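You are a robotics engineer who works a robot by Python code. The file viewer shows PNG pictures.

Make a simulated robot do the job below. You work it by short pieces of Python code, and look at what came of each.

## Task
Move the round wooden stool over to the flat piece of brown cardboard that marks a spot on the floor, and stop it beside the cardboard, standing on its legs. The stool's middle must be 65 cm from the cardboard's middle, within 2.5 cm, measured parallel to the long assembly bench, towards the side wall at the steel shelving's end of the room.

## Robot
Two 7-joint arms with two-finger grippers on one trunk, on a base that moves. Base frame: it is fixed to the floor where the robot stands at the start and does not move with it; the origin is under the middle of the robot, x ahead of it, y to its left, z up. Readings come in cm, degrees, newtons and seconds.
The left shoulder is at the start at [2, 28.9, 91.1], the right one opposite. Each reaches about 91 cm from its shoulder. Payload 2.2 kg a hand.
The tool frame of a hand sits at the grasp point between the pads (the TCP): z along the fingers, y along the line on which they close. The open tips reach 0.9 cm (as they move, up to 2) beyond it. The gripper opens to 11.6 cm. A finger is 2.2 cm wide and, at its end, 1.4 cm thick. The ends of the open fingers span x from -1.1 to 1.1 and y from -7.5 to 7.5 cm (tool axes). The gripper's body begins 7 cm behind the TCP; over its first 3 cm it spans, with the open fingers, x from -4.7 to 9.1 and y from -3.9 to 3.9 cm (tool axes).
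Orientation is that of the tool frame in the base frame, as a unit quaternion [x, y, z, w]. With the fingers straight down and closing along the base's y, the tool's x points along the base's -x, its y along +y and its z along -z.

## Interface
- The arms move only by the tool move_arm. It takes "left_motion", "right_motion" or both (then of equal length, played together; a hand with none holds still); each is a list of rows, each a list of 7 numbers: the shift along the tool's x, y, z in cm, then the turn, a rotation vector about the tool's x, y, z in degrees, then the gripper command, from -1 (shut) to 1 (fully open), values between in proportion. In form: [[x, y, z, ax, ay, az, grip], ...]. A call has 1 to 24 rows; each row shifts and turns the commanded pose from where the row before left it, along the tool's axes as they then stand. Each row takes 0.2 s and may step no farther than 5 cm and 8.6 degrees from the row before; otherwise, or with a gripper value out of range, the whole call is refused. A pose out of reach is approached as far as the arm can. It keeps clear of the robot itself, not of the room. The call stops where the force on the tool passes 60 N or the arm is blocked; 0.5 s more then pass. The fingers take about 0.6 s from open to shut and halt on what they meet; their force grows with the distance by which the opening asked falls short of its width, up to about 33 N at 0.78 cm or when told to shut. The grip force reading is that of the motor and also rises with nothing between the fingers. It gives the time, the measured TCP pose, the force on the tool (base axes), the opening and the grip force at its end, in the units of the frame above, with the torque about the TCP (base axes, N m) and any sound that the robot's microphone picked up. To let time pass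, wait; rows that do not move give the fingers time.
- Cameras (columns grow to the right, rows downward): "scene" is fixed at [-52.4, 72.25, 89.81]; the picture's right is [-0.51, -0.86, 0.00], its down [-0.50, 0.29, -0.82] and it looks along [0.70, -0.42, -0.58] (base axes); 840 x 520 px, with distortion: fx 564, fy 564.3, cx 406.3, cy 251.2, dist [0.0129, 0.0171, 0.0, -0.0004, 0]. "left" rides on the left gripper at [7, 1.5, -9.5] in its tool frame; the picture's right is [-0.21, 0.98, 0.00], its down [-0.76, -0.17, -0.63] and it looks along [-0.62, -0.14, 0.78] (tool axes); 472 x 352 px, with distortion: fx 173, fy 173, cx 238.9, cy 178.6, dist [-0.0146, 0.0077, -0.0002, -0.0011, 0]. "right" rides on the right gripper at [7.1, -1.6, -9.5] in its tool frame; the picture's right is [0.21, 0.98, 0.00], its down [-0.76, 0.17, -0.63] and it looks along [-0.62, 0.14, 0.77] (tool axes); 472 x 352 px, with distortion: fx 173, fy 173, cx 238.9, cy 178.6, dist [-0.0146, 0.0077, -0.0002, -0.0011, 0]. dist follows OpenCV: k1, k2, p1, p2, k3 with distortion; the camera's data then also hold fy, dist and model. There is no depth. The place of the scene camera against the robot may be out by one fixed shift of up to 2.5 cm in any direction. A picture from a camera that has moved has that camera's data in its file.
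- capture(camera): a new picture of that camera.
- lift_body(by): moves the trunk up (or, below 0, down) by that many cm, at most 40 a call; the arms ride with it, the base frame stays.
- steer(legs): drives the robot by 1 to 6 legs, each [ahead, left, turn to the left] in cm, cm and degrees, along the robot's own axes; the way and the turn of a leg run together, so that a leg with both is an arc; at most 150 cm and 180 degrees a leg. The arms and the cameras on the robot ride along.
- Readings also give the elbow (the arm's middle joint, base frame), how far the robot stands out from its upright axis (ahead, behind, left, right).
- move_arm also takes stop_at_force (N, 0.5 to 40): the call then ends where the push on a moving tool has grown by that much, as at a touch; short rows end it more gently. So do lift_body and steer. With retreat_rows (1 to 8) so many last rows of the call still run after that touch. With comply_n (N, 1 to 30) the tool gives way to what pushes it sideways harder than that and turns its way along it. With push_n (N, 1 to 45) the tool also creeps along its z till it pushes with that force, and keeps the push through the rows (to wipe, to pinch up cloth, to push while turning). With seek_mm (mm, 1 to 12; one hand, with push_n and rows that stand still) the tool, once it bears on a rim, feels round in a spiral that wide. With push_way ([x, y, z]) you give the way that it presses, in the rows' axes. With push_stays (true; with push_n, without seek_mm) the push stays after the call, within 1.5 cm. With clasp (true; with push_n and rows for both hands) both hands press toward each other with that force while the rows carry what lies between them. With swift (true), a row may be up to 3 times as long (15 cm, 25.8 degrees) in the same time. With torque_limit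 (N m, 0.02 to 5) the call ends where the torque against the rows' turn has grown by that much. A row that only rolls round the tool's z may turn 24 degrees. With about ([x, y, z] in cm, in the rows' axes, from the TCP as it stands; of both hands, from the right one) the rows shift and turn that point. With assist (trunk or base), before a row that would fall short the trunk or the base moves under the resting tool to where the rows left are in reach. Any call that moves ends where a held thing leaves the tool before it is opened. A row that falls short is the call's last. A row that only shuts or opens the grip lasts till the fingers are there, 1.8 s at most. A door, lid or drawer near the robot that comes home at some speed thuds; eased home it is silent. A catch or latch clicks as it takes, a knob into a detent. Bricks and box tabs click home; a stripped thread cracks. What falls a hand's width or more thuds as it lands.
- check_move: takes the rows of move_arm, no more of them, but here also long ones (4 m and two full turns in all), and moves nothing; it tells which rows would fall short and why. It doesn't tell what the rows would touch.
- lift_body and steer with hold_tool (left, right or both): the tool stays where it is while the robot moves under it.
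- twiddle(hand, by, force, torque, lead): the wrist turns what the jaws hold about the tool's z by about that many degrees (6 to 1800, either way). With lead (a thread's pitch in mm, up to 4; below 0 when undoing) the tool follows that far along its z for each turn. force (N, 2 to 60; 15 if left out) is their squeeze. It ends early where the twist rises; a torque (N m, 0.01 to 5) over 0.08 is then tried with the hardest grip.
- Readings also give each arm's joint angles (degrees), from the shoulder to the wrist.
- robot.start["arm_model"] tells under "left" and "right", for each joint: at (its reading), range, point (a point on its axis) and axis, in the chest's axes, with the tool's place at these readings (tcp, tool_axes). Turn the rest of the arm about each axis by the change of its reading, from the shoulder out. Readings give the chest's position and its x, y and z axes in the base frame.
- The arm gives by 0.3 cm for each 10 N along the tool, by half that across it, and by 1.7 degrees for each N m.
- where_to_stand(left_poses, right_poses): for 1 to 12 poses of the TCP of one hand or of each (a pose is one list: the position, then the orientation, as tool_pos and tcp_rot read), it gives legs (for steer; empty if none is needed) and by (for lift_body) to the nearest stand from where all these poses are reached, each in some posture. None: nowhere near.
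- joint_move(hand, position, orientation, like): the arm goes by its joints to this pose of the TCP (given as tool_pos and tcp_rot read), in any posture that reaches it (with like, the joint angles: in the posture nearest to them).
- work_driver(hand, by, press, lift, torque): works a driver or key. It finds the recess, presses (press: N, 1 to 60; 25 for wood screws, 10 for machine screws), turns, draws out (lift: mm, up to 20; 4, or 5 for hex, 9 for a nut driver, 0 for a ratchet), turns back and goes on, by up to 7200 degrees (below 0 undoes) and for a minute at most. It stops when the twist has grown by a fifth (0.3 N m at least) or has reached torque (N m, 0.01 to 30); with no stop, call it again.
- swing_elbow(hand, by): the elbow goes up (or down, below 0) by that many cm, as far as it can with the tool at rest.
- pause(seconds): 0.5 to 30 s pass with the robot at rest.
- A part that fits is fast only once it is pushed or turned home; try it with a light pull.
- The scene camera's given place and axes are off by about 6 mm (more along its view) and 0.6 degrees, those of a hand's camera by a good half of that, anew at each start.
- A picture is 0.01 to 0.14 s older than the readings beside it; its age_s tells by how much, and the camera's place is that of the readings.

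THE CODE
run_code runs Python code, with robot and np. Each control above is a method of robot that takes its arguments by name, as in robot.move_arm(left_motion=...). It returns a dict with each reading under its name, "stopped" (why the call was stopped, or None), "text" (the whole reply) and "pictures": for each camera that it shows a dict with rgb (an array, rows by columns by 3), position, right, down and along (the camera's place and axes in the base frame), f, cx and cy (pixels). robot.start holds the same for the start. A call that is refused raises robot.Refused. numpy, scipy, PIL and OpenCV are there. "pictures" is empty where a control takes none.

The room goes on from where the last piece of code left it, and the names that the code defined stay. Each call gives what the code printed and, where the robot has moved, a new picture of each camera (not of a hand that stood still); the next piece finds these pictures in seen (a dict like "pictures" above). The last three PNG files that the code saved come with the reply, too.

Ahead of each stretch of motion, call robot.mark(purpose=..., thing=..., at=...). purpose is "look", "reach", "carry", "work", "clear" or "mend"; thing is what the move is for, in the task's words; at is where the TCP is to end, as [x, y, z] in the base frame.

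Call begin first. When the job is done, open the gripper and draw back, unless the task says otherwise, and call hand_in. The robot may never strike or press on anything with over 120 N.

Request:
begin()

```text
The code runs in /workdir/runs/start0.
time: 0.0
left_tool_pos: [29.97, 36.69, 55.15]
left_tcp_rot: [-0.001, 1.0, -0.001, 0.0]
left_contact_force: [-0.2, 0.6, -0.5]
left_wrist_torque: [0.05, -0.02, 0.02]
left_finger_gap: 11.45
left_finger_force: 0.0
left_joint angles: [126.5, 10.2, -10.3, 135.6, -13.0, 10.1, -1.4]
left_elbow: [32.43, 35.83, 110.34]
right_tool_pos: [32.84, 1.08, 55.53]
right_tcp_rot: [-0.001, 1.0, -0.001, -0.001]
right_contact_force: [-0.1, -0.4, -0.8]
right_wrist_torque: [0.03, -0.01, 0.01]
right_finger_gap: 11.43
right_finger_force: 0.1
right_joint angles: [107.5, -5.7, 49.5, 110.6, 94.1, 45.1, -71.9]
right_elbow: [36.82, -22.64, 100.06]
trunk travel left (down, up): [-5.5, 43.5]
robot x, y, heading: [0.02, -0.25, -0.3]
stands out: [44.4, 31.0, 44.2, 35.0]
chest position: [0.29, 0.22, 91.0]
chest axes: [[1.0, 0.0, -0.0038], [0.0, 1.0, -0.002], [0.0038, 0.002, 1.0]]
at 0 s; pictures: scene, right, left
```

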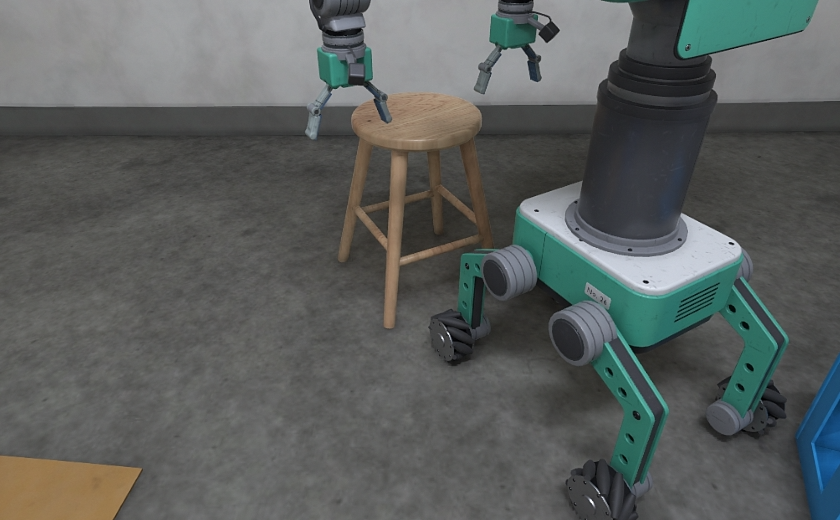

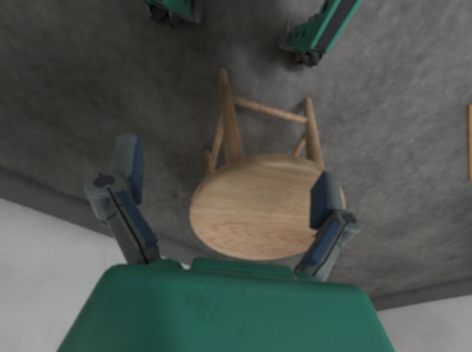

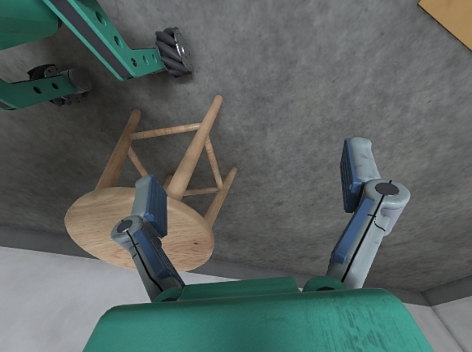

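```python
import numpy as np, cv2
from PIL import Image
S=robot.start
print(S.keys())
for k,v in S.items():
    if k not in('pictures','text'): print(k,v)
for c,p in S['pictures'].items():
    print(c,{k:(v if k!='rgb' else v.shape) for k,v in p.items()})
    im=Image.fromarray(p['rgb']); im=im.resize((im.width*(2 if c=='scene' else 3),im.height*(2 if c=='scene' else 3)),Image.LANCZOS); im.save(f'start_{c}.png')
```

```text
dict_keys(['stopped', 'text', 'time', 'left_tool_pos', 'left_tcp_rot', 'left_contact_force', 'left_wrist_torque', 'left_finger_gap', 'left_finger_force', 'left_joint angles', 'left_elbow', 'right_tool_pos', 'right_tcp_rot', 'right_contact_force', 'right_wrist_torque', 'right_finger_gap', 'right_finger_force', 'right_joint angles', 'right_elbow', 'trunk travel left (down, up)', 'robot x, y, heading', 'stands out', 'chest position', 'chest axes', 'pictures', 'arm_model'])
stopped None
time 0.0
left_tool_pos [29.97, 36.69, 55.15]
left_tcp_rot [-0.001, 1.0, -0.001, 0.0]
left_contact_force [-0.2, 0.6, -0.5]
left_wrist_torque [0.05, -0.02, 0.02]
left_finger_gap 11.45
left_finger_force 0.0
left_joint angles [126.5, 10.2, -10.3, 135.6, -13.0, 10.1, -1.4]
left_elbow [32.43, 35.83, 110.34]
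right_tool_pos [32.84, 1.08, 55.53]
right_tcp_rot [-0.001, 1.0, -0.001, -0.001]
right_contact_force [-0.1, -0.4, -0.8]
right_wrist_torque [0.03, -0.01, 0.01]
right_finger_gap 11.43
right_finger_force 0.1
right_joint angles [107.5, -5.7, 49.5, 110.6, 94.1, 45.1, -71.9]
right_elbow [36.82, -22.64, 100.06]
trunk travel left (down, up) [-5.5, 43.5]
robot x, y, heading [0.02, -0.25, -0.3]
stands out [44.4, 31.0, 44.2, 35.0]
chest position [0.29, 0.22, 91.0]
chest axes [[1.0, 0.0, -0.0038], [0.0, 1.0, -0.002], [0.0038, 0.002, 1.0]]
arm_model {'left': {'at': [126.53, 10.21, -10.31, 135.59, -13.04, 10.13, -1.44], 'range': [[-66.0, 170.0], [-23.0, 147.0], [-147.0, 147.0], [2.0, 144.0], [-164.0, 164.0], [-115.0, 115.0], [-172.0, 172.0]], 'point': [[1.65, 21.38, 0.15], [1.65, 28.68, 0.17], [10.26, 30.6, 6.6], [32.11, 35.65, 19.09], [33.28, 36.41, 7.98], [29.42, 36.38, -14.54], [29.45, 36.4, -20.04]], 'axis': [[0.0, -1.0, -0.002], [-0.5984, -0.0016, 0.8012], [-0.7885, -0.1761, -0.5893], [-0.2468, 0.9682, 0.0409], [0.169, 0.0015, 0.9856], [0.0252, -0.9997, -0.0028], [-0.0068, -0.003, 1.0]], 'slides': [False, False, False, False, False, False, False], 'tcp': [29.56, 36.44, -35.3], 'tool_axes': [[-1.0, 0.0, -0.0068], [-0.0001, 1.0, 0.003], [0.0068, 0.003, -1.0]]}, 'right': {'at': [107.48, -5.68, 49.5, 110.59, 94.13, 45.07, -71.86], 'range': [[-66.0, 170.0], [-23.0, 147.0], [-147.0, 147.0], [2.0, 144.0], [-164.0, 164.0], [-115.0, 115.0], [-172.0, 172.0]], 'point': [[1.65, -21.74, 0.07], [1.65, -29.04, 0.05], [12.0, -27.96, 3.36], [36.55, -23.08, 9.07], [37.14, -14.71, 1.66], [32.22, 0.71, -14.46], [32.25, 0.73, -19.96]], 'axis': [[0.0, -1.0, -0.002], [0.304, 0.0019, -0.9527], [0.948, 0.0985, 0.3027], [-0.2924, 0.6449, 0.7061], [-0.2157, 0.6749, -0.7057], [-0.9503, -0.3113, -0.0073], [0.0067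, 0.003, -1.0]], 'slides': [False, False, False, False, False, False, False], 'tcp': [32.35, 0.78, -35.22], 'tool_axes': [[-1.0, 0.0, -0.0067], [-0.0001, 1.0, 0.003], [0.0067, 0.003, -1.0]]}}
scene {'position': array([-52.4 ,  72.25,  89.81]), 'right': array([-0.5096, -0.8604,  0.    ]), 'down': array([-0.4952,  0.2933, -0.8177]), 'along': array([ 0.7036, -0.4167, -0.5756]), 'f': 564.0, 'cx': 406.3, 'cy': 251.2, 'fy': 564.3, 'dist': array([ 0.0129,  0.0171,  0.    , -0.0004,  0.    ]), 'model': 'radial', 'age_s': 0.049, 'rgb': (520, 840, 3)}
right {'position': array([25.73, -0.47, 64.92]), 'right': array([-2.167e-01,  9.762e-01, -8.000e-04]), 'down': array([0.7571, 0.1685, 0.6312]), 'along': array([ 0.6163,  0.1363, -0.7757]), 'f': 173.0, 'cx': 238.9, 'cy': 178.6, 'fy': 173.0, 'dist': array([-0.0146,  0.0077, -0.0002, -0.0011,  0.    ]), 'model': 'radial', 'age_s': 0.033, 'rgb': (352, 472, 3)}
left {'position': array([22.95, 38.29, 64.79]), 'right': array([ 2.140e-01,  9.768e-01, -4.000e-04]), 'down': array([ 0.7568, -0.1655,  0.6323]), 'along': array([ 0.6176, -0.1356, -0.7747]), 'f': 173.0, 'cx': 238.9, 'cy': 178.6, 'fy': 173.0, 'dist': array([-0.0146,  0.0077, -0.0002, -0.0011,  0.    ]), 'model': 'radial', 'age_s': 0.036, 'rgb': (352, 472, 3)}
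at 0 s; pictures: start_scene.png, start_right.png, start_left.png
```

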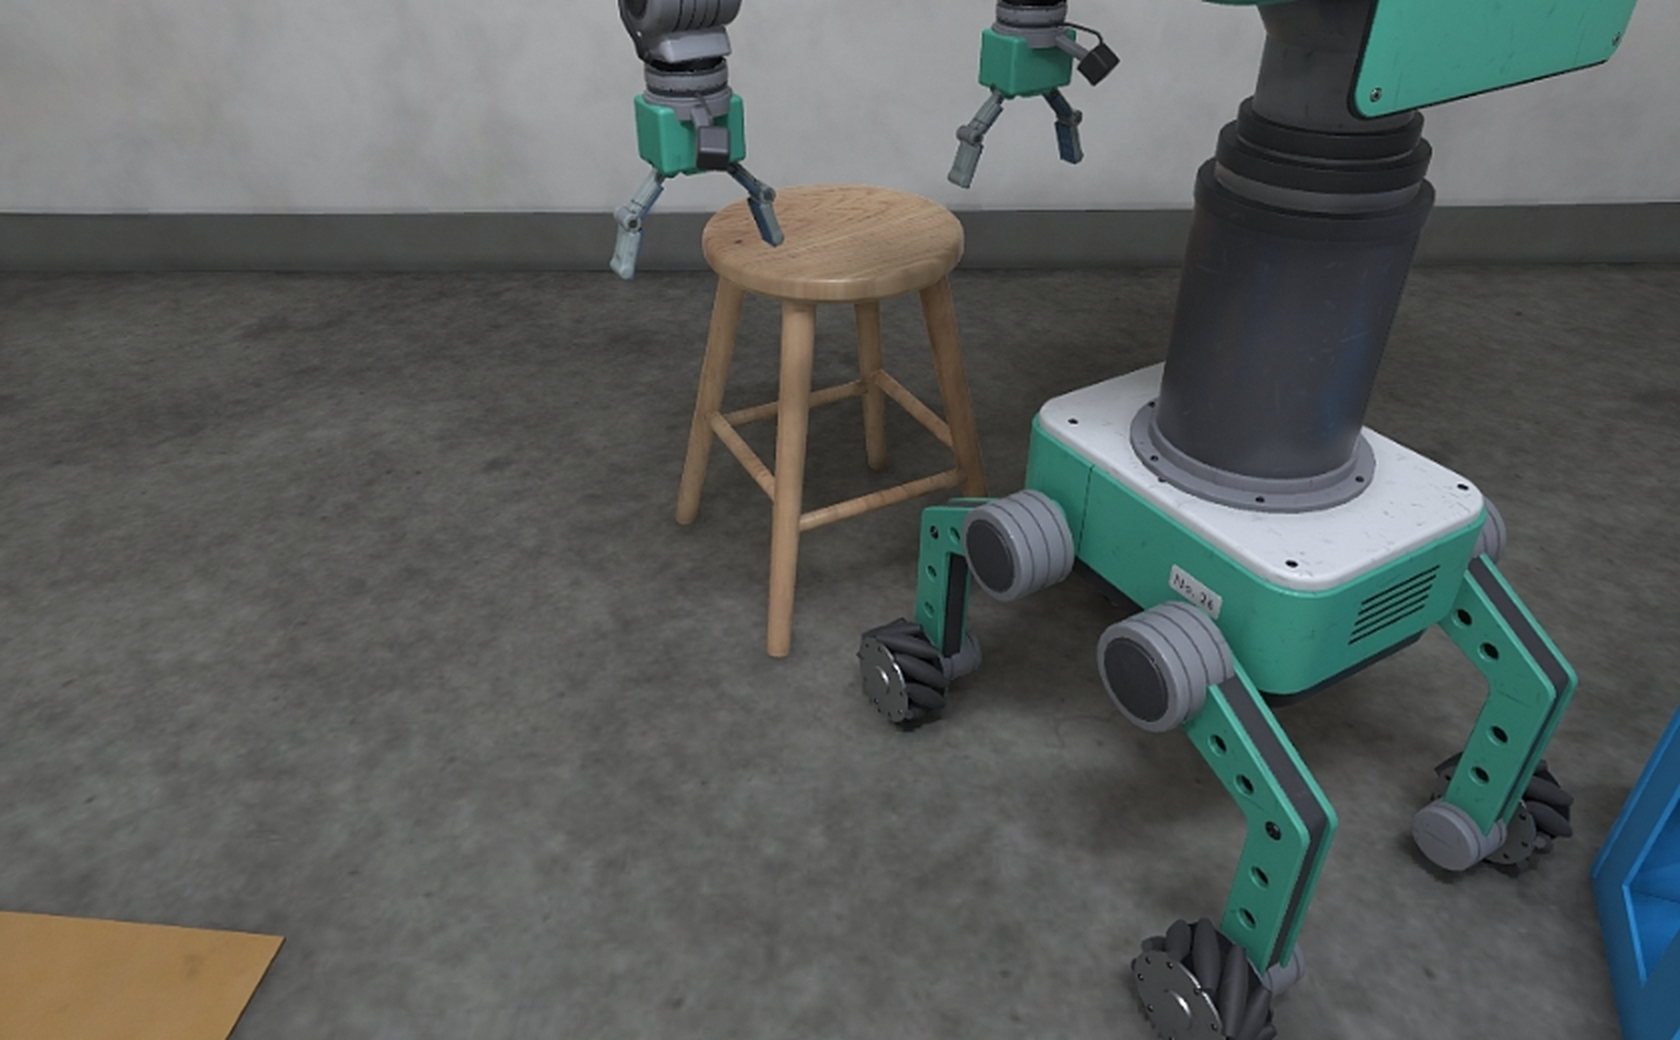

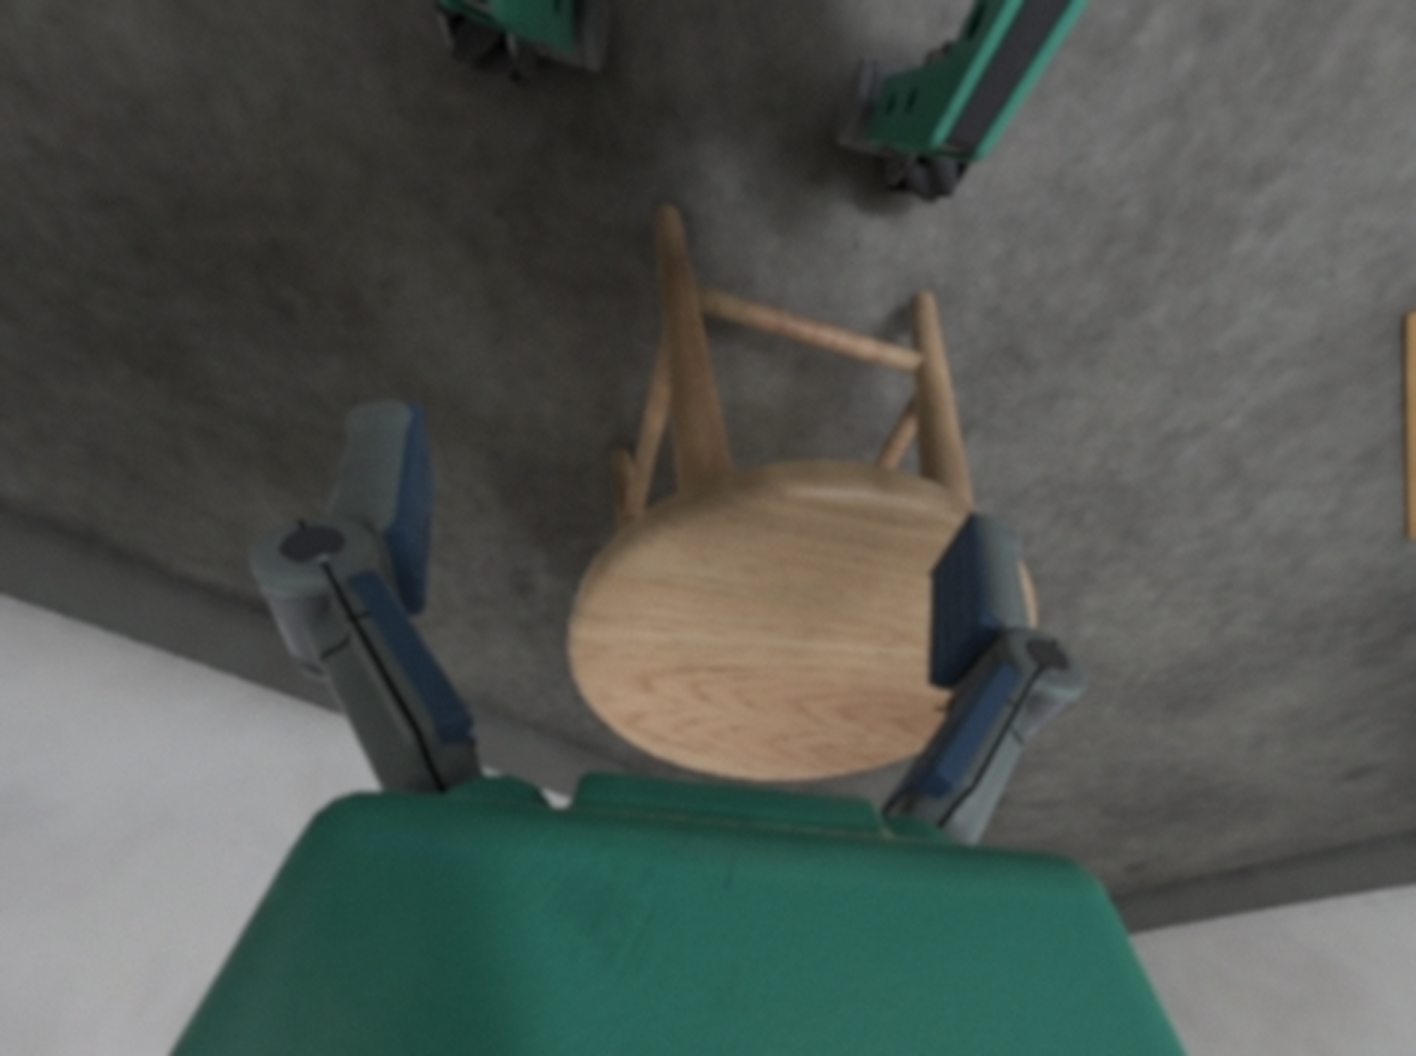

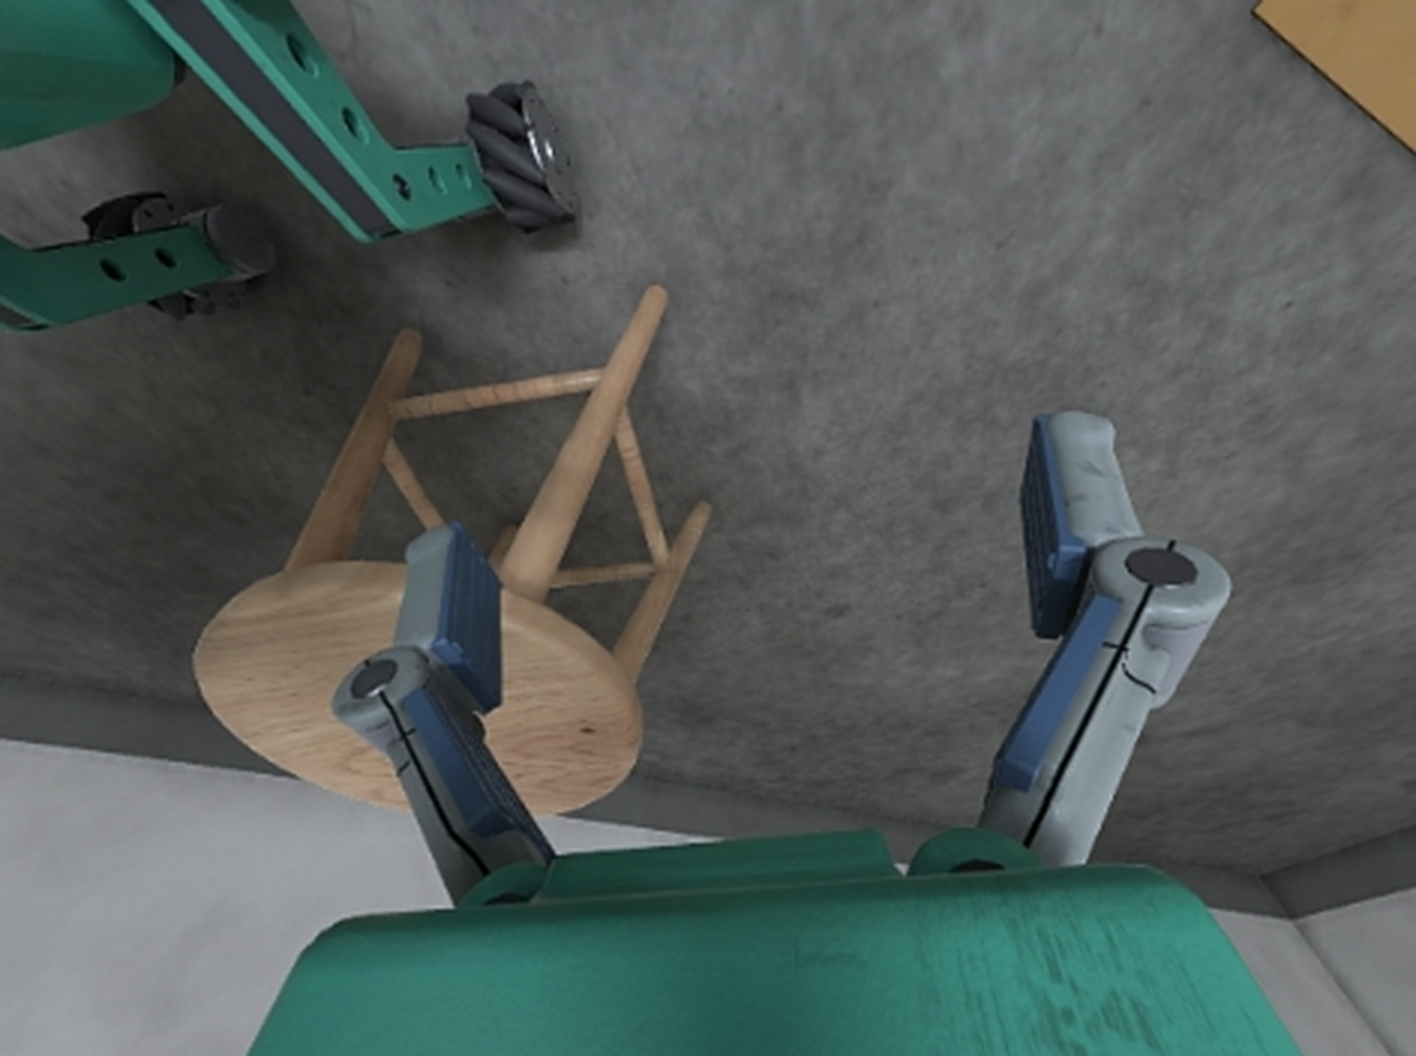

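```python
from scipy.spatial.transform import Rotation as Rot
def KD(p): return np.array([[p['f'],0,p['cx']],[0,p.get('fy',p['f']),p['cy']],[0,0,1.]]), np.array(p.get('dist',np.zeros(5)),float)
def RM(p): return np.stack([p['right'],p['down'],p['along']],1)
def ray(p,uv):
    K,D=KD(p); uv=np.array(uv,float).reshape(-1,1,2)
    n=cv2.undistortPoints(uv,K,D).reshape(-1,2)
    d=np.c_[n,np.ones(len(n))]@RM(p).T
    return d/np.linalg.norm(d,axis=1,keepdims=True)
def onz(p,uv,z=0):
    d=ray(p,uv); t=(z-p['position'][2])/d[:,2]
    return p['position']+d*t[:,None]
def proj(p,X):
    K,D=KD(p); X=np.array(X,float).reshape(-1,3)
    c=(X-p['position'])@RM(p)
    x=c[:,0]/c[:,2]; y=c[:,1]/c[:,2]; r2=x*x+y*y
    k=1+D[0]*r2+D[1]*r2**2+D[4]*r2**3
    xd=x*k+2*D[2]*x*y+D[3]*(r2+2*x*x); yd=y*k+D[2]*(r2+2*y*y)+2*D[3]*x*y
    uv=np.c_[K[0,0]*xd+K[0,2],K[1,1]*yd+K[1,2]]
    uv[c[:,2]<=0.01]=-1e4
    return uv
def top(p,x0,x1,y0,y1,s=2,z=0):
    # picture: up = +x, left = +y
    xs=np.arange(x1,x0,-1/s); ys=np.arange(y1,y0,-1/s)
    X,Y=np.meshgrid(xs,ys,indexing='ij')
    uv=proj(p,np.c_[X.ravel(),Y.ravel(),np.full(X.size,z)]).reshape(X.shape+(2,)).astype(np.float32)
    return cv2.remap(p['rgb'],uv[...,0],uv[...,1],cv2.INTER_CUBIC)
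np.set_printoptions(precision=2,suppress=True)
P0=S['pictures']
sc,le,ri=P0['scene'],P0['left'],P0['right']
print('feet scene',onz(sc,np.array([[778,652],[686,520],[877,466]])/2-.25))
print('feet left',onz(le,np.array([[657,294],[410,338],[703,508]])/3-.33))
print('feet right',onz(ri,np.array([[668,212],[924,298],[622,458]])/3-.33))
print('card scene',onz(sc,np.array([[285,937],[0,911],[228,1039]])/2-.25))
print('card left',onz(le,np.array([[1254,13],[1415,154]])/3-.33))
print('card right',onz(ri,np.array([[1406,314],[1410,540]])/3-.33))
print('wall scene',onz(sc,np.array([[0,272],[600,270],[1100,267],[1679,264]])/2-.25))
print('wall left',onz(le,np.array([[0,680],[700,785],[1265,877],[1415,828]])/3-.33))
print('blue',onz(sc,np.array([[1592,878],[1622,1039]])/2-.25))
ims=[top(p,-120,260,-200,260,1.5) for p in (sc,le,ri)]
Image.fromarray(np.concatenate(ims,1)).save('top.png')
```

```text
feet scene [[33.53 26.11  0.  ]
 [62.69 24.08  0.  ]
 [60.65 -5.48  0.  ]]
feet left [[37.33 27.87  0.  ]
 [35.65 -3.28  0.  ]
 [68.52 25.96  0.  ]]
feet right [[34.66 -3.96  0.  ]
 [36.65 26.82  0.  ]
 [66.06 -5.63  0.  ]]
card scene [[ 23.6   81.87   0.  ]
 [ 39.7  103.16  -0.  ]
 [ 16.11  87.46   0.  ]]
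card left [[ 26.45  86.08   0.  ]
 [ 41.21 105.96   0.  ]]
card right [[ 25.89  83.97   0.  ]
 [ 53.5  121.13   0.  ]]
wall scene [[ 202.81  102.07    0.  ]
 [ 146.56    2.79    0.  ]
 [  97.87  -82.23    0.  ]
 [  40.99 -178.31    0.  ]]
wall left [[  80.34 -126.29    0.  ]
 [ 156.76    4.18    0.  ]
 [ 266.52  182.06    0.  ]
 [ 227.96  205.58    0.  ]]
blue [[-31.82 -24.31   0.  ]
 [-41.79 -10.91   0.  ]]
at 0 s; pictures: none, as the robot has not moved
```

View /workdir/runs/start0/top.png

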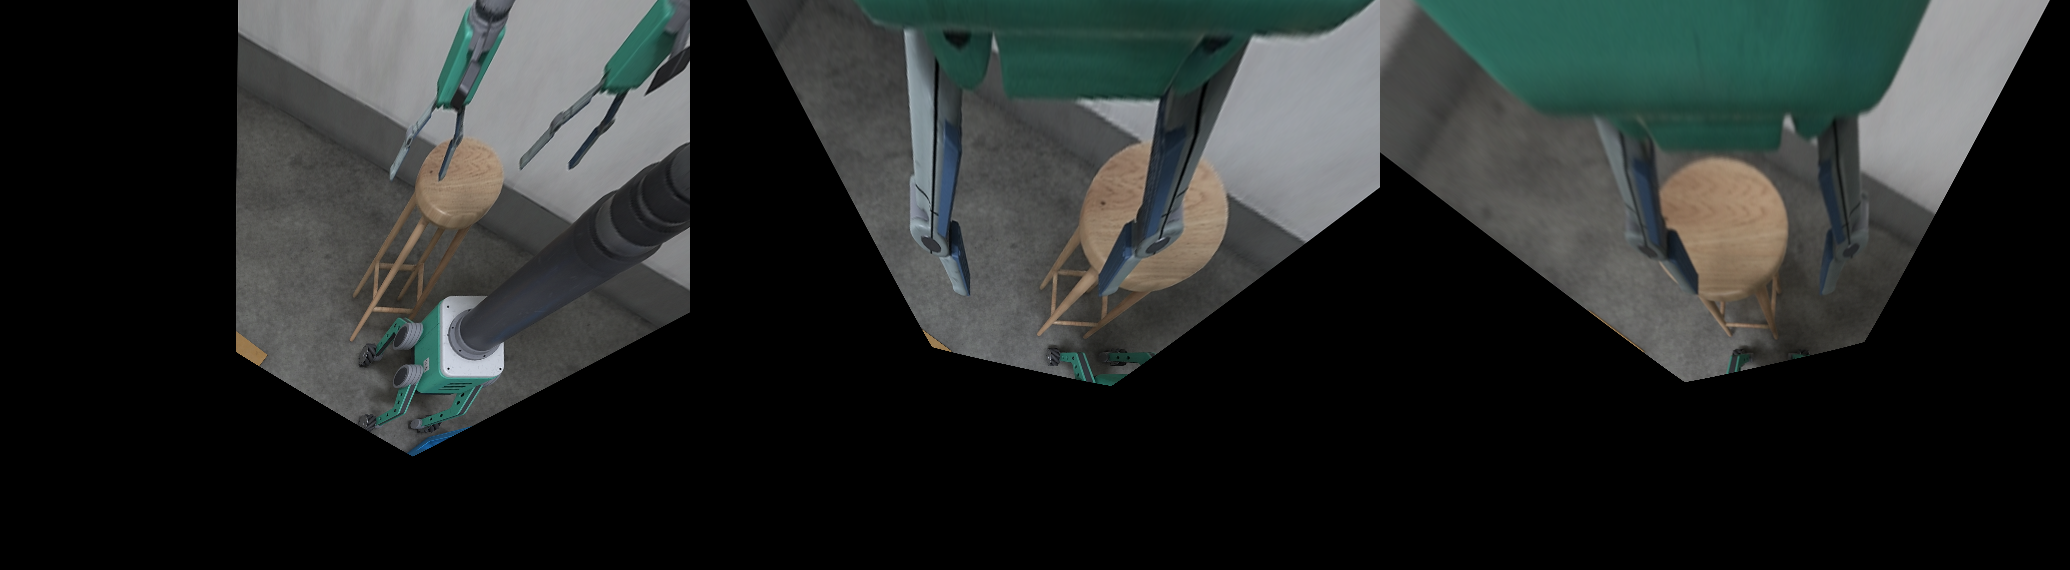

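```python
from scipy.spatial.transform import Slerp
last=S
def pose(h,r=None):
    r=r or last
    return np.array(r[h+'_tool_pos'],float),Rot.from_quat(r[h+'_tcp_rot'])
def rows_from(poses,grips):
    out=[]
    for (p0,R0),(p1,R1),g in zip(poses[:-1],poses[1:],grips):
        out.append([*map(float,R0.inv().apply(p1-p0)),*map(float,(R0.inv()*R1).as_rotvec(degrees=True)),float(g)])
    return out
def line(a,b,n):
    sl=Slerp([0,1],Rot.concatenate([a[1],b[1]]))
    return [(a[0]+(b[0]-a[0])*t,sl(t)) for t in np.linspace(0,1,n+1)]
def nsteps(a,b,ds=4,da=7.5):
    return max(1,int(np.ceil(max(np.linalg.norm(b[0]-a[0])/ds,np.degrees((a[1].inv()*b[1]).magnitude())/da))))
Rd=Rot.from_quat([0,1,0,0])
def look_rot(yaw,tilt): return Rot.from_euler('z',yaw,degrees=True)*Rot.from_euler('y',-tilt,degrees=True)*Rd
a=pose('left')
for tgt in [(np.array([28,60,70.]),look_rot(130,33)),(np.array([30,62,72.]),look_rot(125,30))]:
    n=nsteps(a,tgt); rows=rows_from(line(a,tgt,n),[1]*n)
    print(n,tgt[1].apply([-0.62,-0.14,0.78]),tgt[0]+tgt[1].apply([7,1.5,-9.5]))
    print(robot.check_move(left_motion=rows)['text'])
```

```text
18 [-0.5   0.81 -0.32] [33.95 50.58 74.15]
every row is in reach
17 [-0.42  0.84 -0.37] [34.97 52.28 76.73]
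every row is in reach
at 0 s; pictures: scene
```

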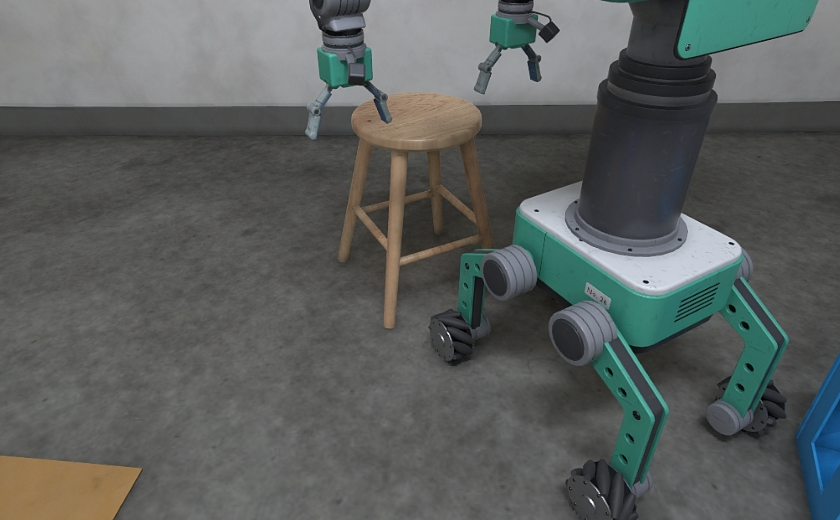

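```python
def show(r,keys=('stopped','time','left_tool_pos','left_tcp_rot','left_contact_force','left_wrist_torque','left_finger_gap','left_finger_force','left_joint angles','left_elbow','right_tool_pos','right_tcp_rot','right_contact_force','right_wrist_torque','right_finger_gap','right_finger_force','right_joint angles','right_elbow','robot x, y, heading','stands out','chest position')):
    print(r['text'])
def save(p,name,s=3,rot=0):
    im=Image.fromarray(p['rgb']); im=im.resize((im.width*s,im.height*s),Image.LANCZOS)
    if rot: im=im.rotate(rot,expand=True)
    im.save(name)
tgt=(np.array([28,60,70.]),look_rot(130,33))
n=nsteps(a,tgt); rows=rows_from(line(a,tgt,n),[1]*n)
robot.mark(purpose='look',thing='the cardboard, the assembly bench and the steel shelving',at=list(tgt[0]))
last=robot.move_arm(left_motion=rows); show(last)
L1=robot.capture(camera='left')['pictures']['left']
save(L1,'L1.png',3,180)
```

```text
time: 4.7
left_tool_pos: [28.02, 59.61, 70.16]
left_tcp_rot: [0.867, -0.409, -0.259, -0.12]
left_contact_force: [-0.2, 0.7, -0.1]
left_wrist_torque: [-0.02, 0.03, -0.01]
left_finger_gap: 11.45
left_finger_force: 0.1
left_joint angles: [119.1, -13.0, -55.9, 121.4, 39.2, -31.1, 62.8]
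left_elbow: [34.4, 23.19, 107.09]
right_tool_pos: [32.86, 1.06, 55.5]
right_tcp_rot: [-0.001, 1.0, -0.001, -0.001]
right_contact_force: [0.5, 0.0, 0.1]
right_wrist_torque: [-0.05, 0.0, 0.01]
right_finger_gap: 11.43
right_finger_force: 0.0
right_joint angles: [107.4, -5.7, 49.5, 110.5, 94.2, 45.1, -72.0]
right_elbow: [36.82, -22.64, 100.06]
left joints allow a turn about the tool's z of: [330.0, -130.0]
trunk travel left (down, up): [-5.5, 43.5]
robot x, y, heading: [0.02, -0.25, -0.3]
stands out: [44.4, 31.0, 65.7, 35.0]
chest position: [0.3, 0.22, 91.0]
chest axes: [[1.0, 0.0, -0.0039], [0.0, 1.0, -0.0019], [0.0039, 0.0019, 1.0]]
at 5 s; pictures: scene, left, L1.png
```

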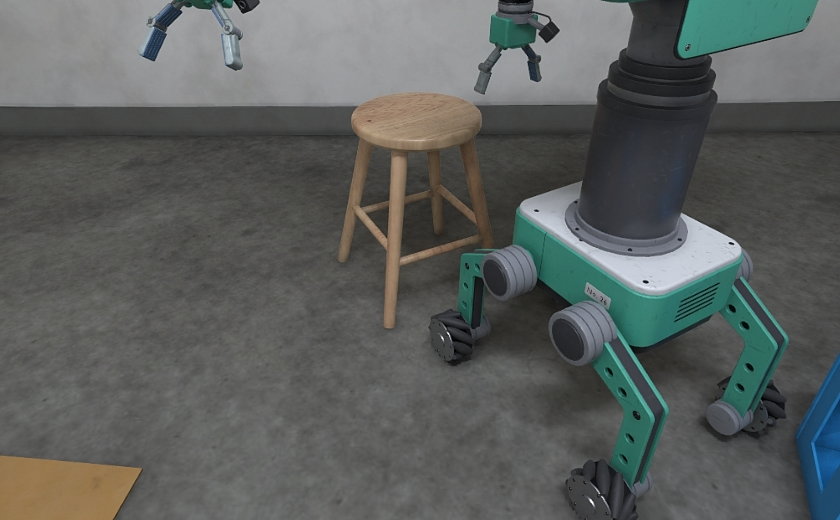

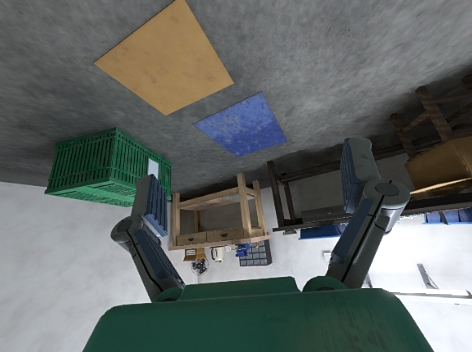

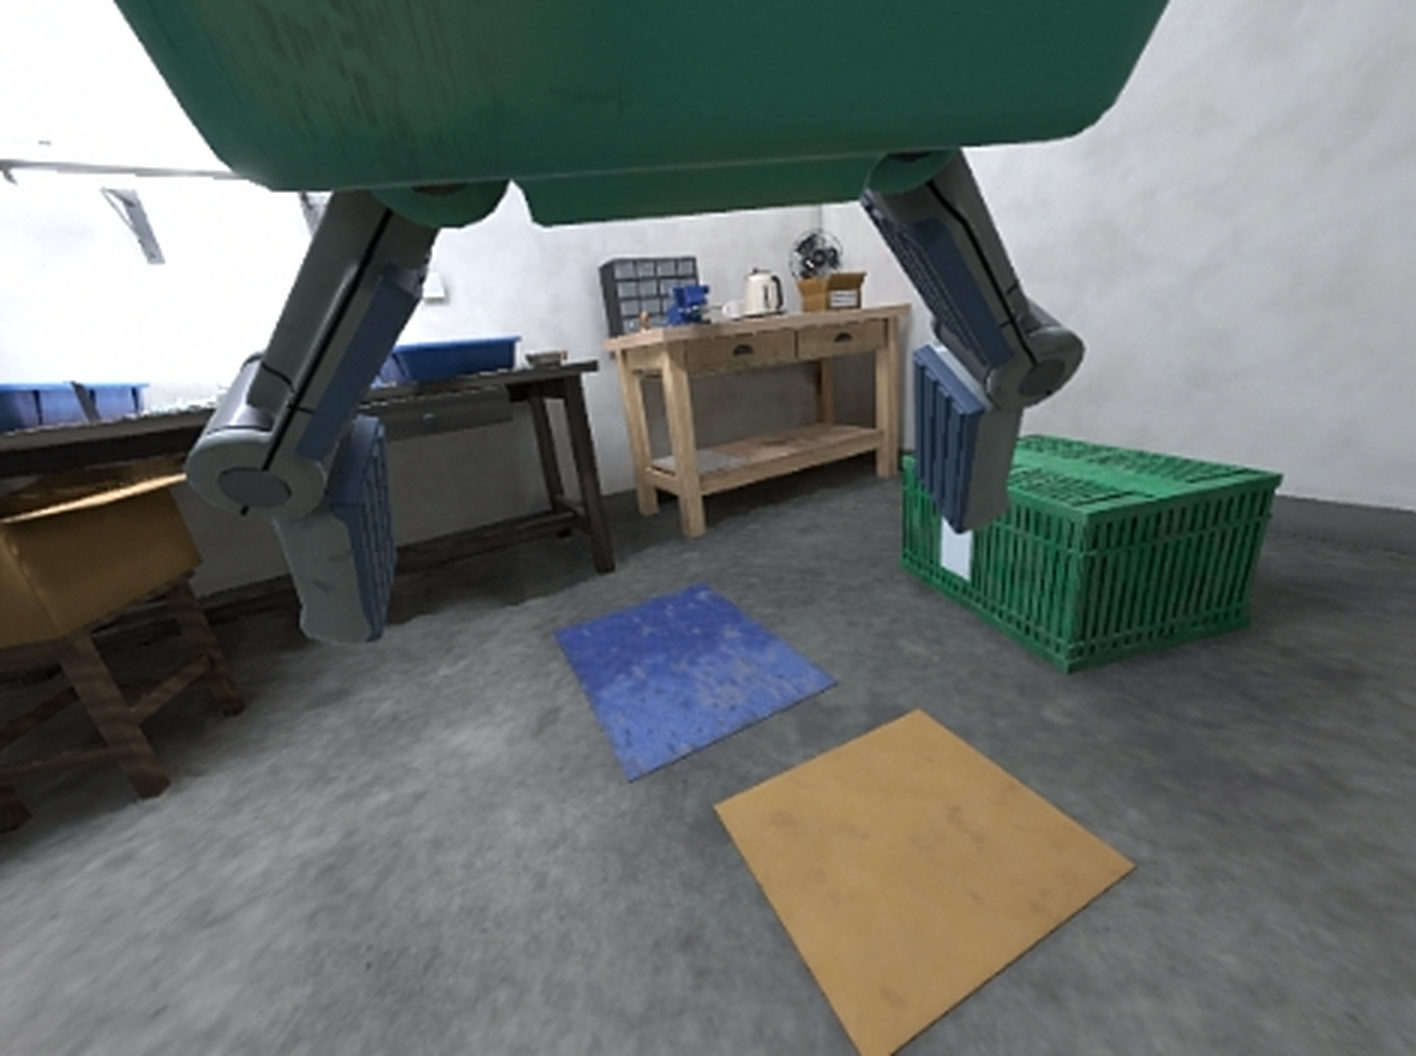

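```python
def un(uv,s=3,W=472,H=352): # from the turned, enlarged picture
    uv=np.array(uv,float).reshape(-1,2); return np.c_[W-1-((uv[:,0]+.5)/s-.5),H-1-((uv[:,1]+.5)/s-.5)]
print({k:v for k,v in L1.items() if k!='rgb'})
print('card',onz(L1,un([[713,807],[919,709],[1135,866],[861,1055],[891,1055]])))
print('blue',onz(L1,un([[553,633],[702,584],[837,682],[630,781]])))
print('green',onz(L1,un([[903,567],[1068,673],[1250,625]])))
print('bench leg',onz(L1,un([[605,573]])),'wood',onz(L1,un([[694,537],[888,477],[648,516]])))
print('dark stool',onz(L1,un([[152,797],[233,716],[12,830]])))
print('side wall',onz(L1,un([[1275,530],[1415,552]])))
print('back wall',onz(L1,un([[610,520],[420,565],[215,625]])))
for z in (75,80,85): print('bench top',z,onz(L1,un([[597,362],[370,392],[0,437]]),z))
T=top(L1,-220,200,-60,360,2.4)
Image.fromarray(T).save('top.png')
```

```text
{'position': array([33.82, 50.26, 74.44]), 'right': array([-0.87, -0.49,  0.12]), 'down': array([-0.05,  0.33,  0.94]), 'along': array([-0.5 ,  0.81, -0.31]), 'f': 173.0, 'cx': 238.9, 'cy': 178.6, 'fy': 173.0, 'dist': array([-0.01,  0.01, -0.  , -0.  ,  0.  ]), 'model': 'radial', 'age_s': 0.041}
card [[ -5.43 106.93   0.  ]
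 [ 22.39 144.24   0.  ]
 [ 52.91 121.3    0.  ]
 [ 24.28  85.03   0.  ]
 [ 27.12  86.43   0.  ]]
blue [[-77.8  142.27   0.  ]
 [-49.8  183.51   0.  ]
 [  4.91 147.36   0.  ]
 [-22.43 105.91   0.  ]]
green [[  8.73 211.91   0.  ]
 [ 48.83 166.31   0.  ]
 [ 84.98 198.24   0.  ]]
bench leg [[-90.19 181.99   0.  ]] wood [[ -74.95  222.15    0.  ]
 [ -15.36  319.85    0.  ]
 [-112.88  243.11    0.  ]]
dark stool [[-115.38   62.63    0.  ]
 [-132.68   82.33    0.  ]
 [-133.61   46.95    0.  ]]
side wall [[108.38 264.69   0.  ]
 [130.02 251.99   0.  ]]
back wall [[-129.68  234.47    0.  ]
 [-181.93  166.76    0.  ]
 [-212.77  104.1     0.  ]]
bench top 75 [[ 180.87 -125.08   75.  ]
 [ 254.39  -70.32   75.  ]
 [-608.84  128.23   75.  ]]
bench top 80 [[ 1493.79 -1690.65    80.  ]
 [ 2223.75 -1146.93    80.  ]
 [-6346.87   824.41    80.  ]]
bench top 85 [[  2806.72  -3256.22     85.  ]
 [  4193.11  -2223.55     85.  ]
 [-12084.9    1520.58     85.  ]]
at 5 s; pictures: top.png
```

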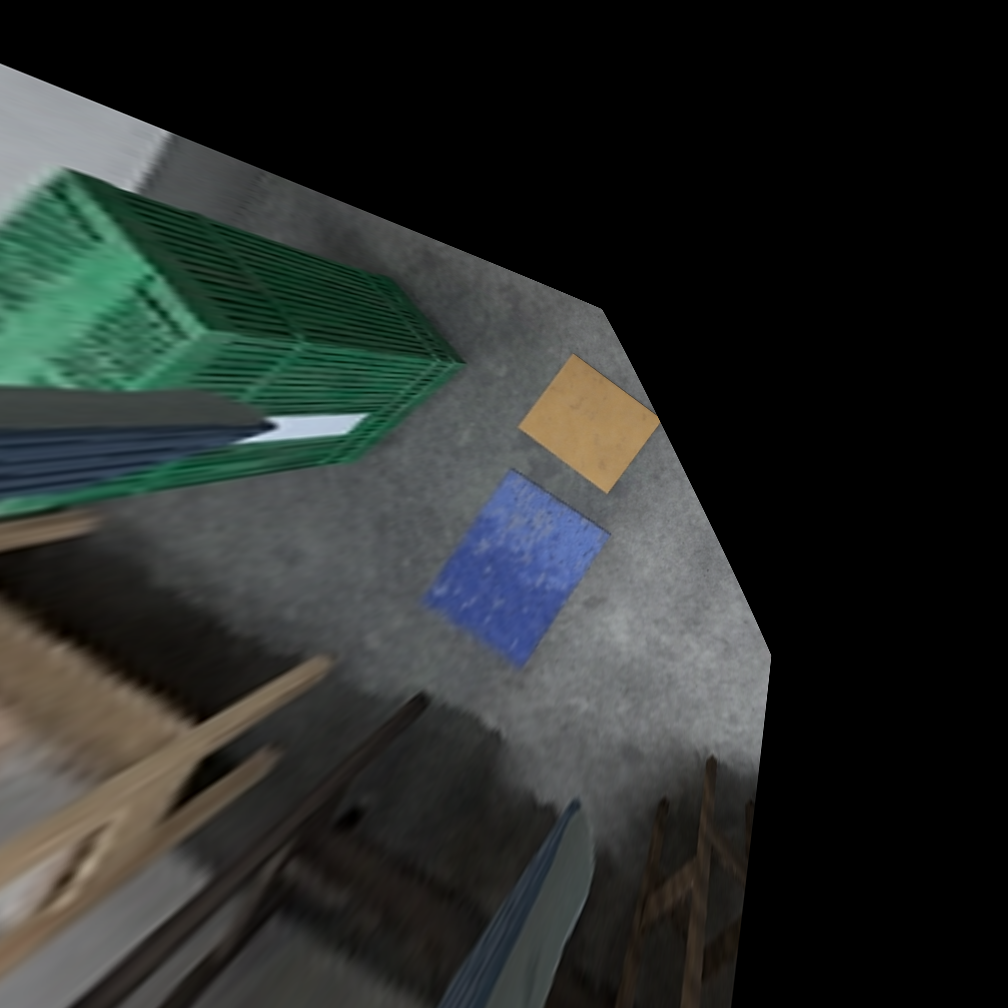

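View /workdir/runs/start0/top.png

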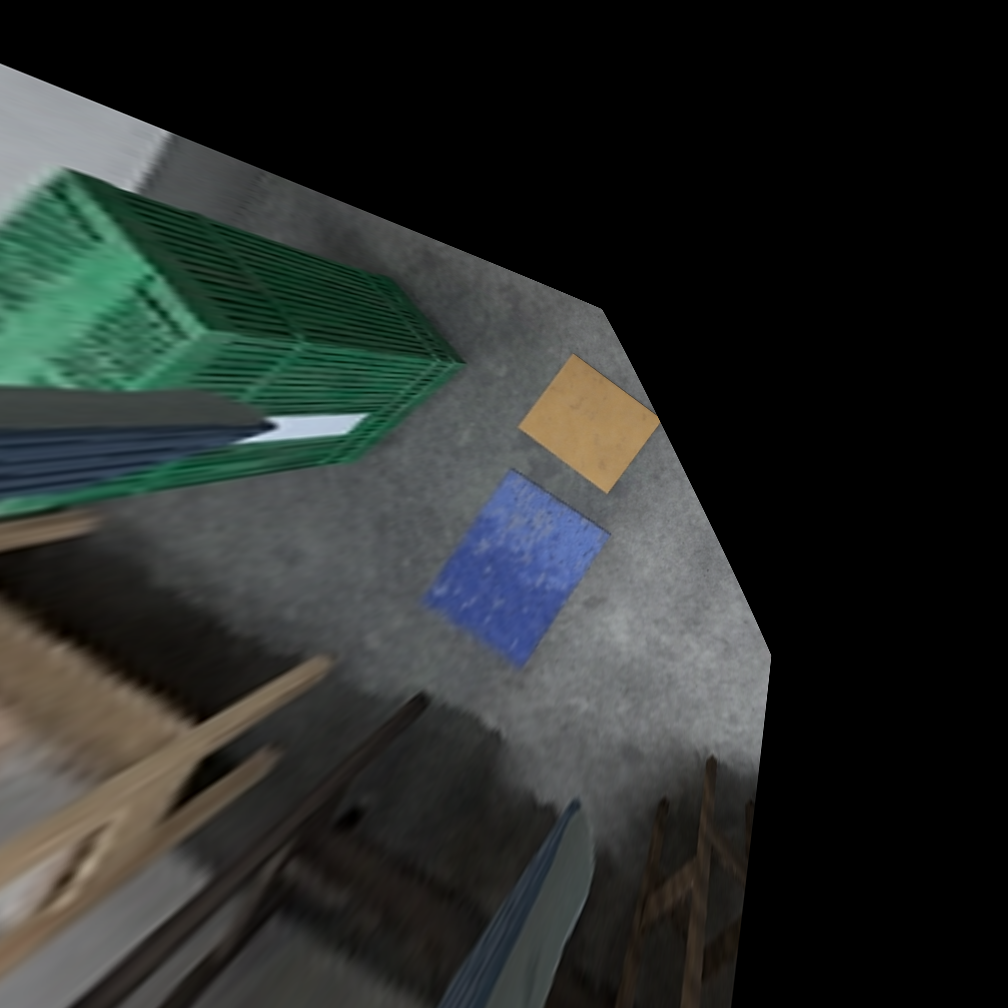

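```python
def avg(cam,n=6):
    ps=[robot.capture(camera=cam)['pictures'][cam] for _ in range(n)]
    p=dict(ps[-1]); p['rgb']=np.clip(np.mean([q['rgb'].astype(float) for q in ps],0)+.5,0,255).astype(np.uint8); return p
S1=avg('scene'); R1=avg('right'); L1=avg('left'); r1=last
def crop(p,box,s,name,pts=None):
    x0,y0,x1,y1=box
    im=cv2.resize(p['rgb'][y0:y1,x0:x1],None,fx=s,fy=s,interpolation=cv2.INTER_CUBIC)
    if pts is not None:
        for u,v in pts:
            if abs(u)<5000 and abs(v)<5000: cv2.circle(im,(int(round((u-x0+.5)*s-.5)),int(round((v-y0+.5)*s-.5))),1,(255,0,0),-1)
    Image.fromarray(im).save(name)
crop(S1,(320,0,570,340),4,'c1.png')
print(proj(S1,[last['right_tool_pos'],last['left_tool_pos']]))
```

```text
[[498.22  70.11]
 [172.75  38.1 ]]
at 5 s; pictures: c1.png
```

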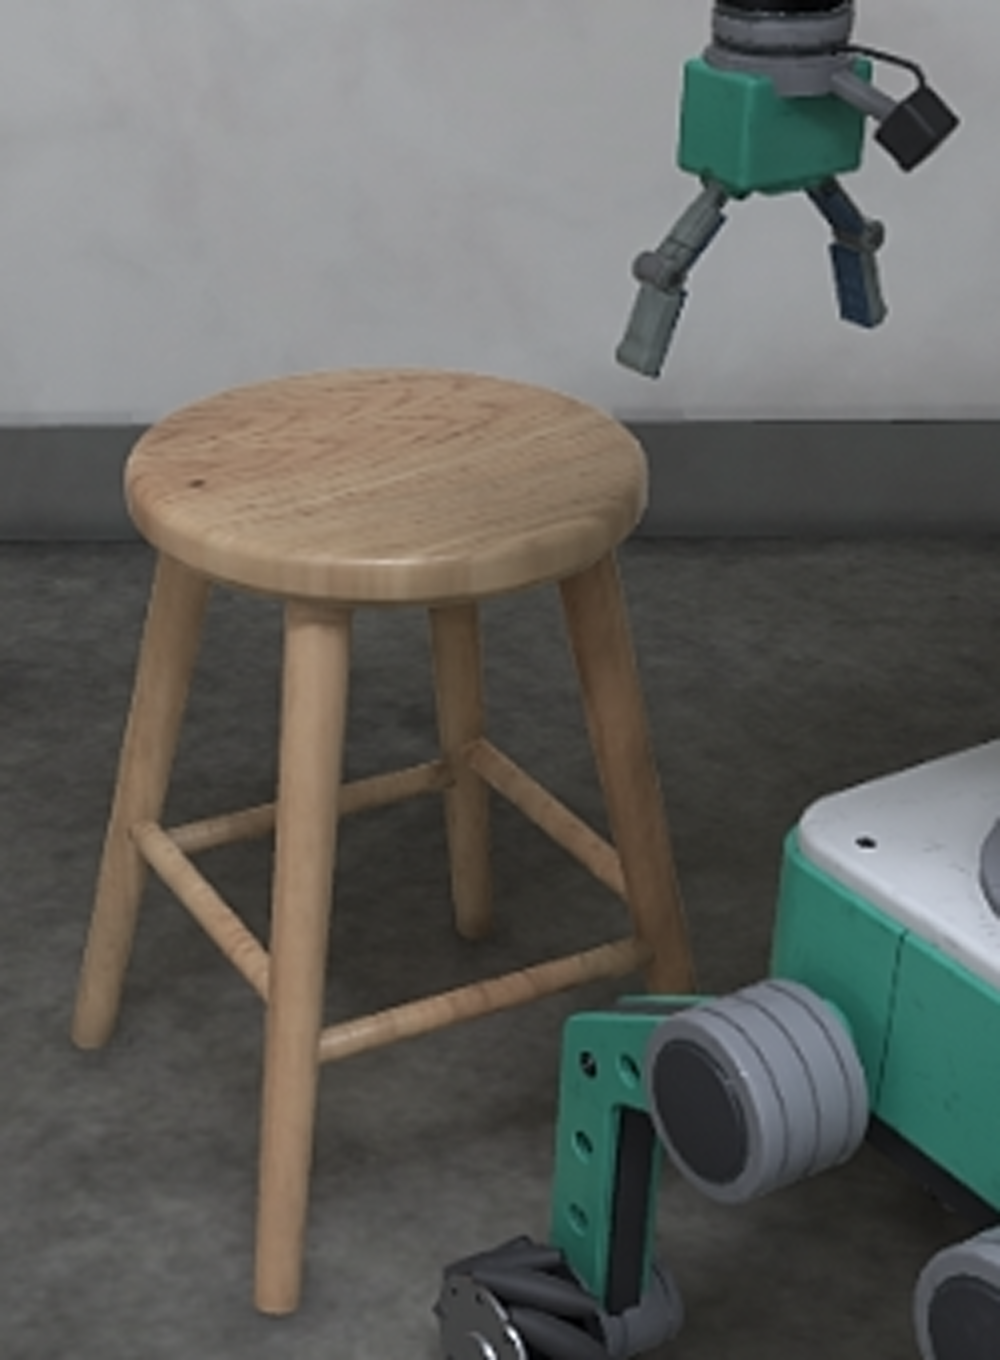

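```python
from scipy.optimize import least_squares
from scipy.ndimage import map_coordinates, gaussian_filter
def warm(p):
    f=p['rgb'].astype(float); return f[...,0]-f[...,2]
def red(p): return p['rgb'][...,0].astype(float)
def snap(img,pts,nrm,w=3,sign=-1):
    # strongest step along the normal; sign -1: value falls along the normal
    out=[]; ts=np.arange(-w,w+.01,.1); img=gaussian_filter(img,0.6)
    for q,n in zip(pts,nrm):
        n=np.array(n)/np.linalg.norm(n); tn=np.array([-n[1],n[0]])
        v=np.mean([map_coordinates(img,[q[1]+ts*n[1]+k*tn[1],q[0]+ts*n[0]+k*tn[0]],order=3,mode='nearest',prefilter=False) for k in(-1,0,1)],0)
        g=np.gradient(v)*sign; i=np.argmax(g); m=(abs(ts-ts[i])<1.2)*np.clip(g-.5*g[i],0,None)
        out.append(q+n*(m@ts)/max(m.sum(),1e-9))
    return np.array(out)
def seg(img,a,b,inside,n=12,lo=.08,hi=.92,w=3):
    a,b=np.array(a,float),np.array(b,float); d=b-a; nr=np.array([-d[1],d[0]])
    if nr@(np.array(inside)-a)>0: nr=-nr
    pts=[a+d*t for t in np.linspace(lo,hi,n)]
    return snap(img,pts,[nr]*n,w)
c4=lambda uv:(np.array(uv,float)+.5)/4-.5+[320,0]
c3=lambda uv:(np.array(uv,float)+.5)/3-.5
c2=lambda uv:(np.array(uv,float)+.5)/2-.5
def ell(img,pts,c,ax):
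    pts=np.array(pts); n=(pts-c)/np.array(ax)**2; return snap(img,pts,n,2)
sil={'S1':c4([[124,480],[135,443],[170,414],[230,386],[300,372],[380,368],[460,373],[540,391],[600,415],[640,450],[650,490],[640,525],[520,592],[400,604],[250,591],[140,535]]),
 'le':c3([[193,660],[205,625],[240,592],[380,561],[570,620],[643,720],[632,765],[595,800],[560,813],[380,803],[320,784],[260,750],[210,705]]),
 'ri':c3([[568,645],[580,585],[600,550],[770,465],[830,460],[900,471],[1038,615],[880,763],[780,780],[700,771],[630,742],[585,700]])}
PIC={'S1':S1,'le':le,'ri':ri,'L1':L1,'sc':sc}
CAM={'S1':'scene','le':'left','ri':'right','L1':'left','sc':'scene'}
for k in sil:
    q=sil[k]; c=(q.max(0)+q.min(0))/2; ax=(q.max(0)-q.min(0))/2
    s=ell(warm(PIC[k]),q,c,ax); print(k,np.linalg.norm(s-q,axis=1)); sil[k]=s
# cardboard edges: 0:+u (far), 1:+v (bench side), 2:-u (near), 3:-v
A,B,C,D1,D2=un([[713,807],[919,709],[1135,866],[861,1055],[891,1055]]); mid=(A+C)/2
card=[('L1',1,seg(red(L1),A,B,mid)),('L1',0,seg(red(L1),B,C,mid)),('L1',3,seg(red(L1),C,D2,mid)),('L1',2,seg(red(L1),A,D1,mid)),
 ('S1',3,seg(red(S1),c2([285,937]),c2([0,911]),[30,500])),('S1',2,seg(red(S1),c2([285,937]),c2([228,1039]),[30,500],n=6)),
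 ('le',3,seg(red(le),c3([1256,13]),c3([1415,152]),[465,5],n=8))]
wall=[('S1',seg(red(S1),[2,135.5],[345,134.7],[200,120],n=14,lo=0,hi=1,w=2)),('S1',seg(red(S1),[485,134],[585,133],[500,120],n=5,w=2)),('S1',seg(red(S1),[715,132.5],[838,131.7],[800,120],n=6,w=2))]
skirt=[('S1',seg(red(S1),[2,106],[300,105],[200,90],n=12,lo=0,hi=1)),('S1',seg(red(S1),[485,104],[590,103.5],[500,90],n=5)),('S1',seg(red(S1),[720,102],[838,101],[800,90],n=6)),
 ('le',seg(red(le),c3([0,738]),c3([280,773]),[20,300],n=6)),('le',seg(red(le),c3([580,818]),c3([720,835]),[220,300],n=4)),
 ('ri',seg(red(ri),c3([0,594]),c3([335,715]),[20,300],n=8)),('ri',seg(red(ri),c3([1140,932]),c3([1415,884]),[450,340],n=6))]
for k,q in wall+skirt: print(k,q[[0,-1]].ravel())
```

```text
S1 [0.58 0.41 0.   0.68 0.51 0.1  0.31 1.04 1.03 0.11 1.19 0.97 0.4  0.57
 0.07 0.63]
le [0.5  0.8  0.32 0.12 0.39 0.62 0.21 0.1  0.09 0.8  0.38 1.05 0.41]
ri [0.09 0.59 0.51 0.5  0.06 0.09 0.06 0.71 0.24 0.08 0.1  0.21]
S1 [  2.   134.41 345.   134.42]
S1 [493.   133.47 576.98 131.46]
S1 [724.83 130.78 828.15 130.23]
S1 [  2.   105.8  300.   105.77]
S1 [493.4  104.63 581.6  104.06]
S1 [729.44 102.5  828.56 100.55]
le [  7.12 246.74  85.44 257.18]
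le [196.68 273.23 235.84 278.29]
ri [  8.66 200.73 102.67 234.03]
ri [387.   309.06 463.98 295.51]
at 5 s; pictures: none, as the robot has not moved
```

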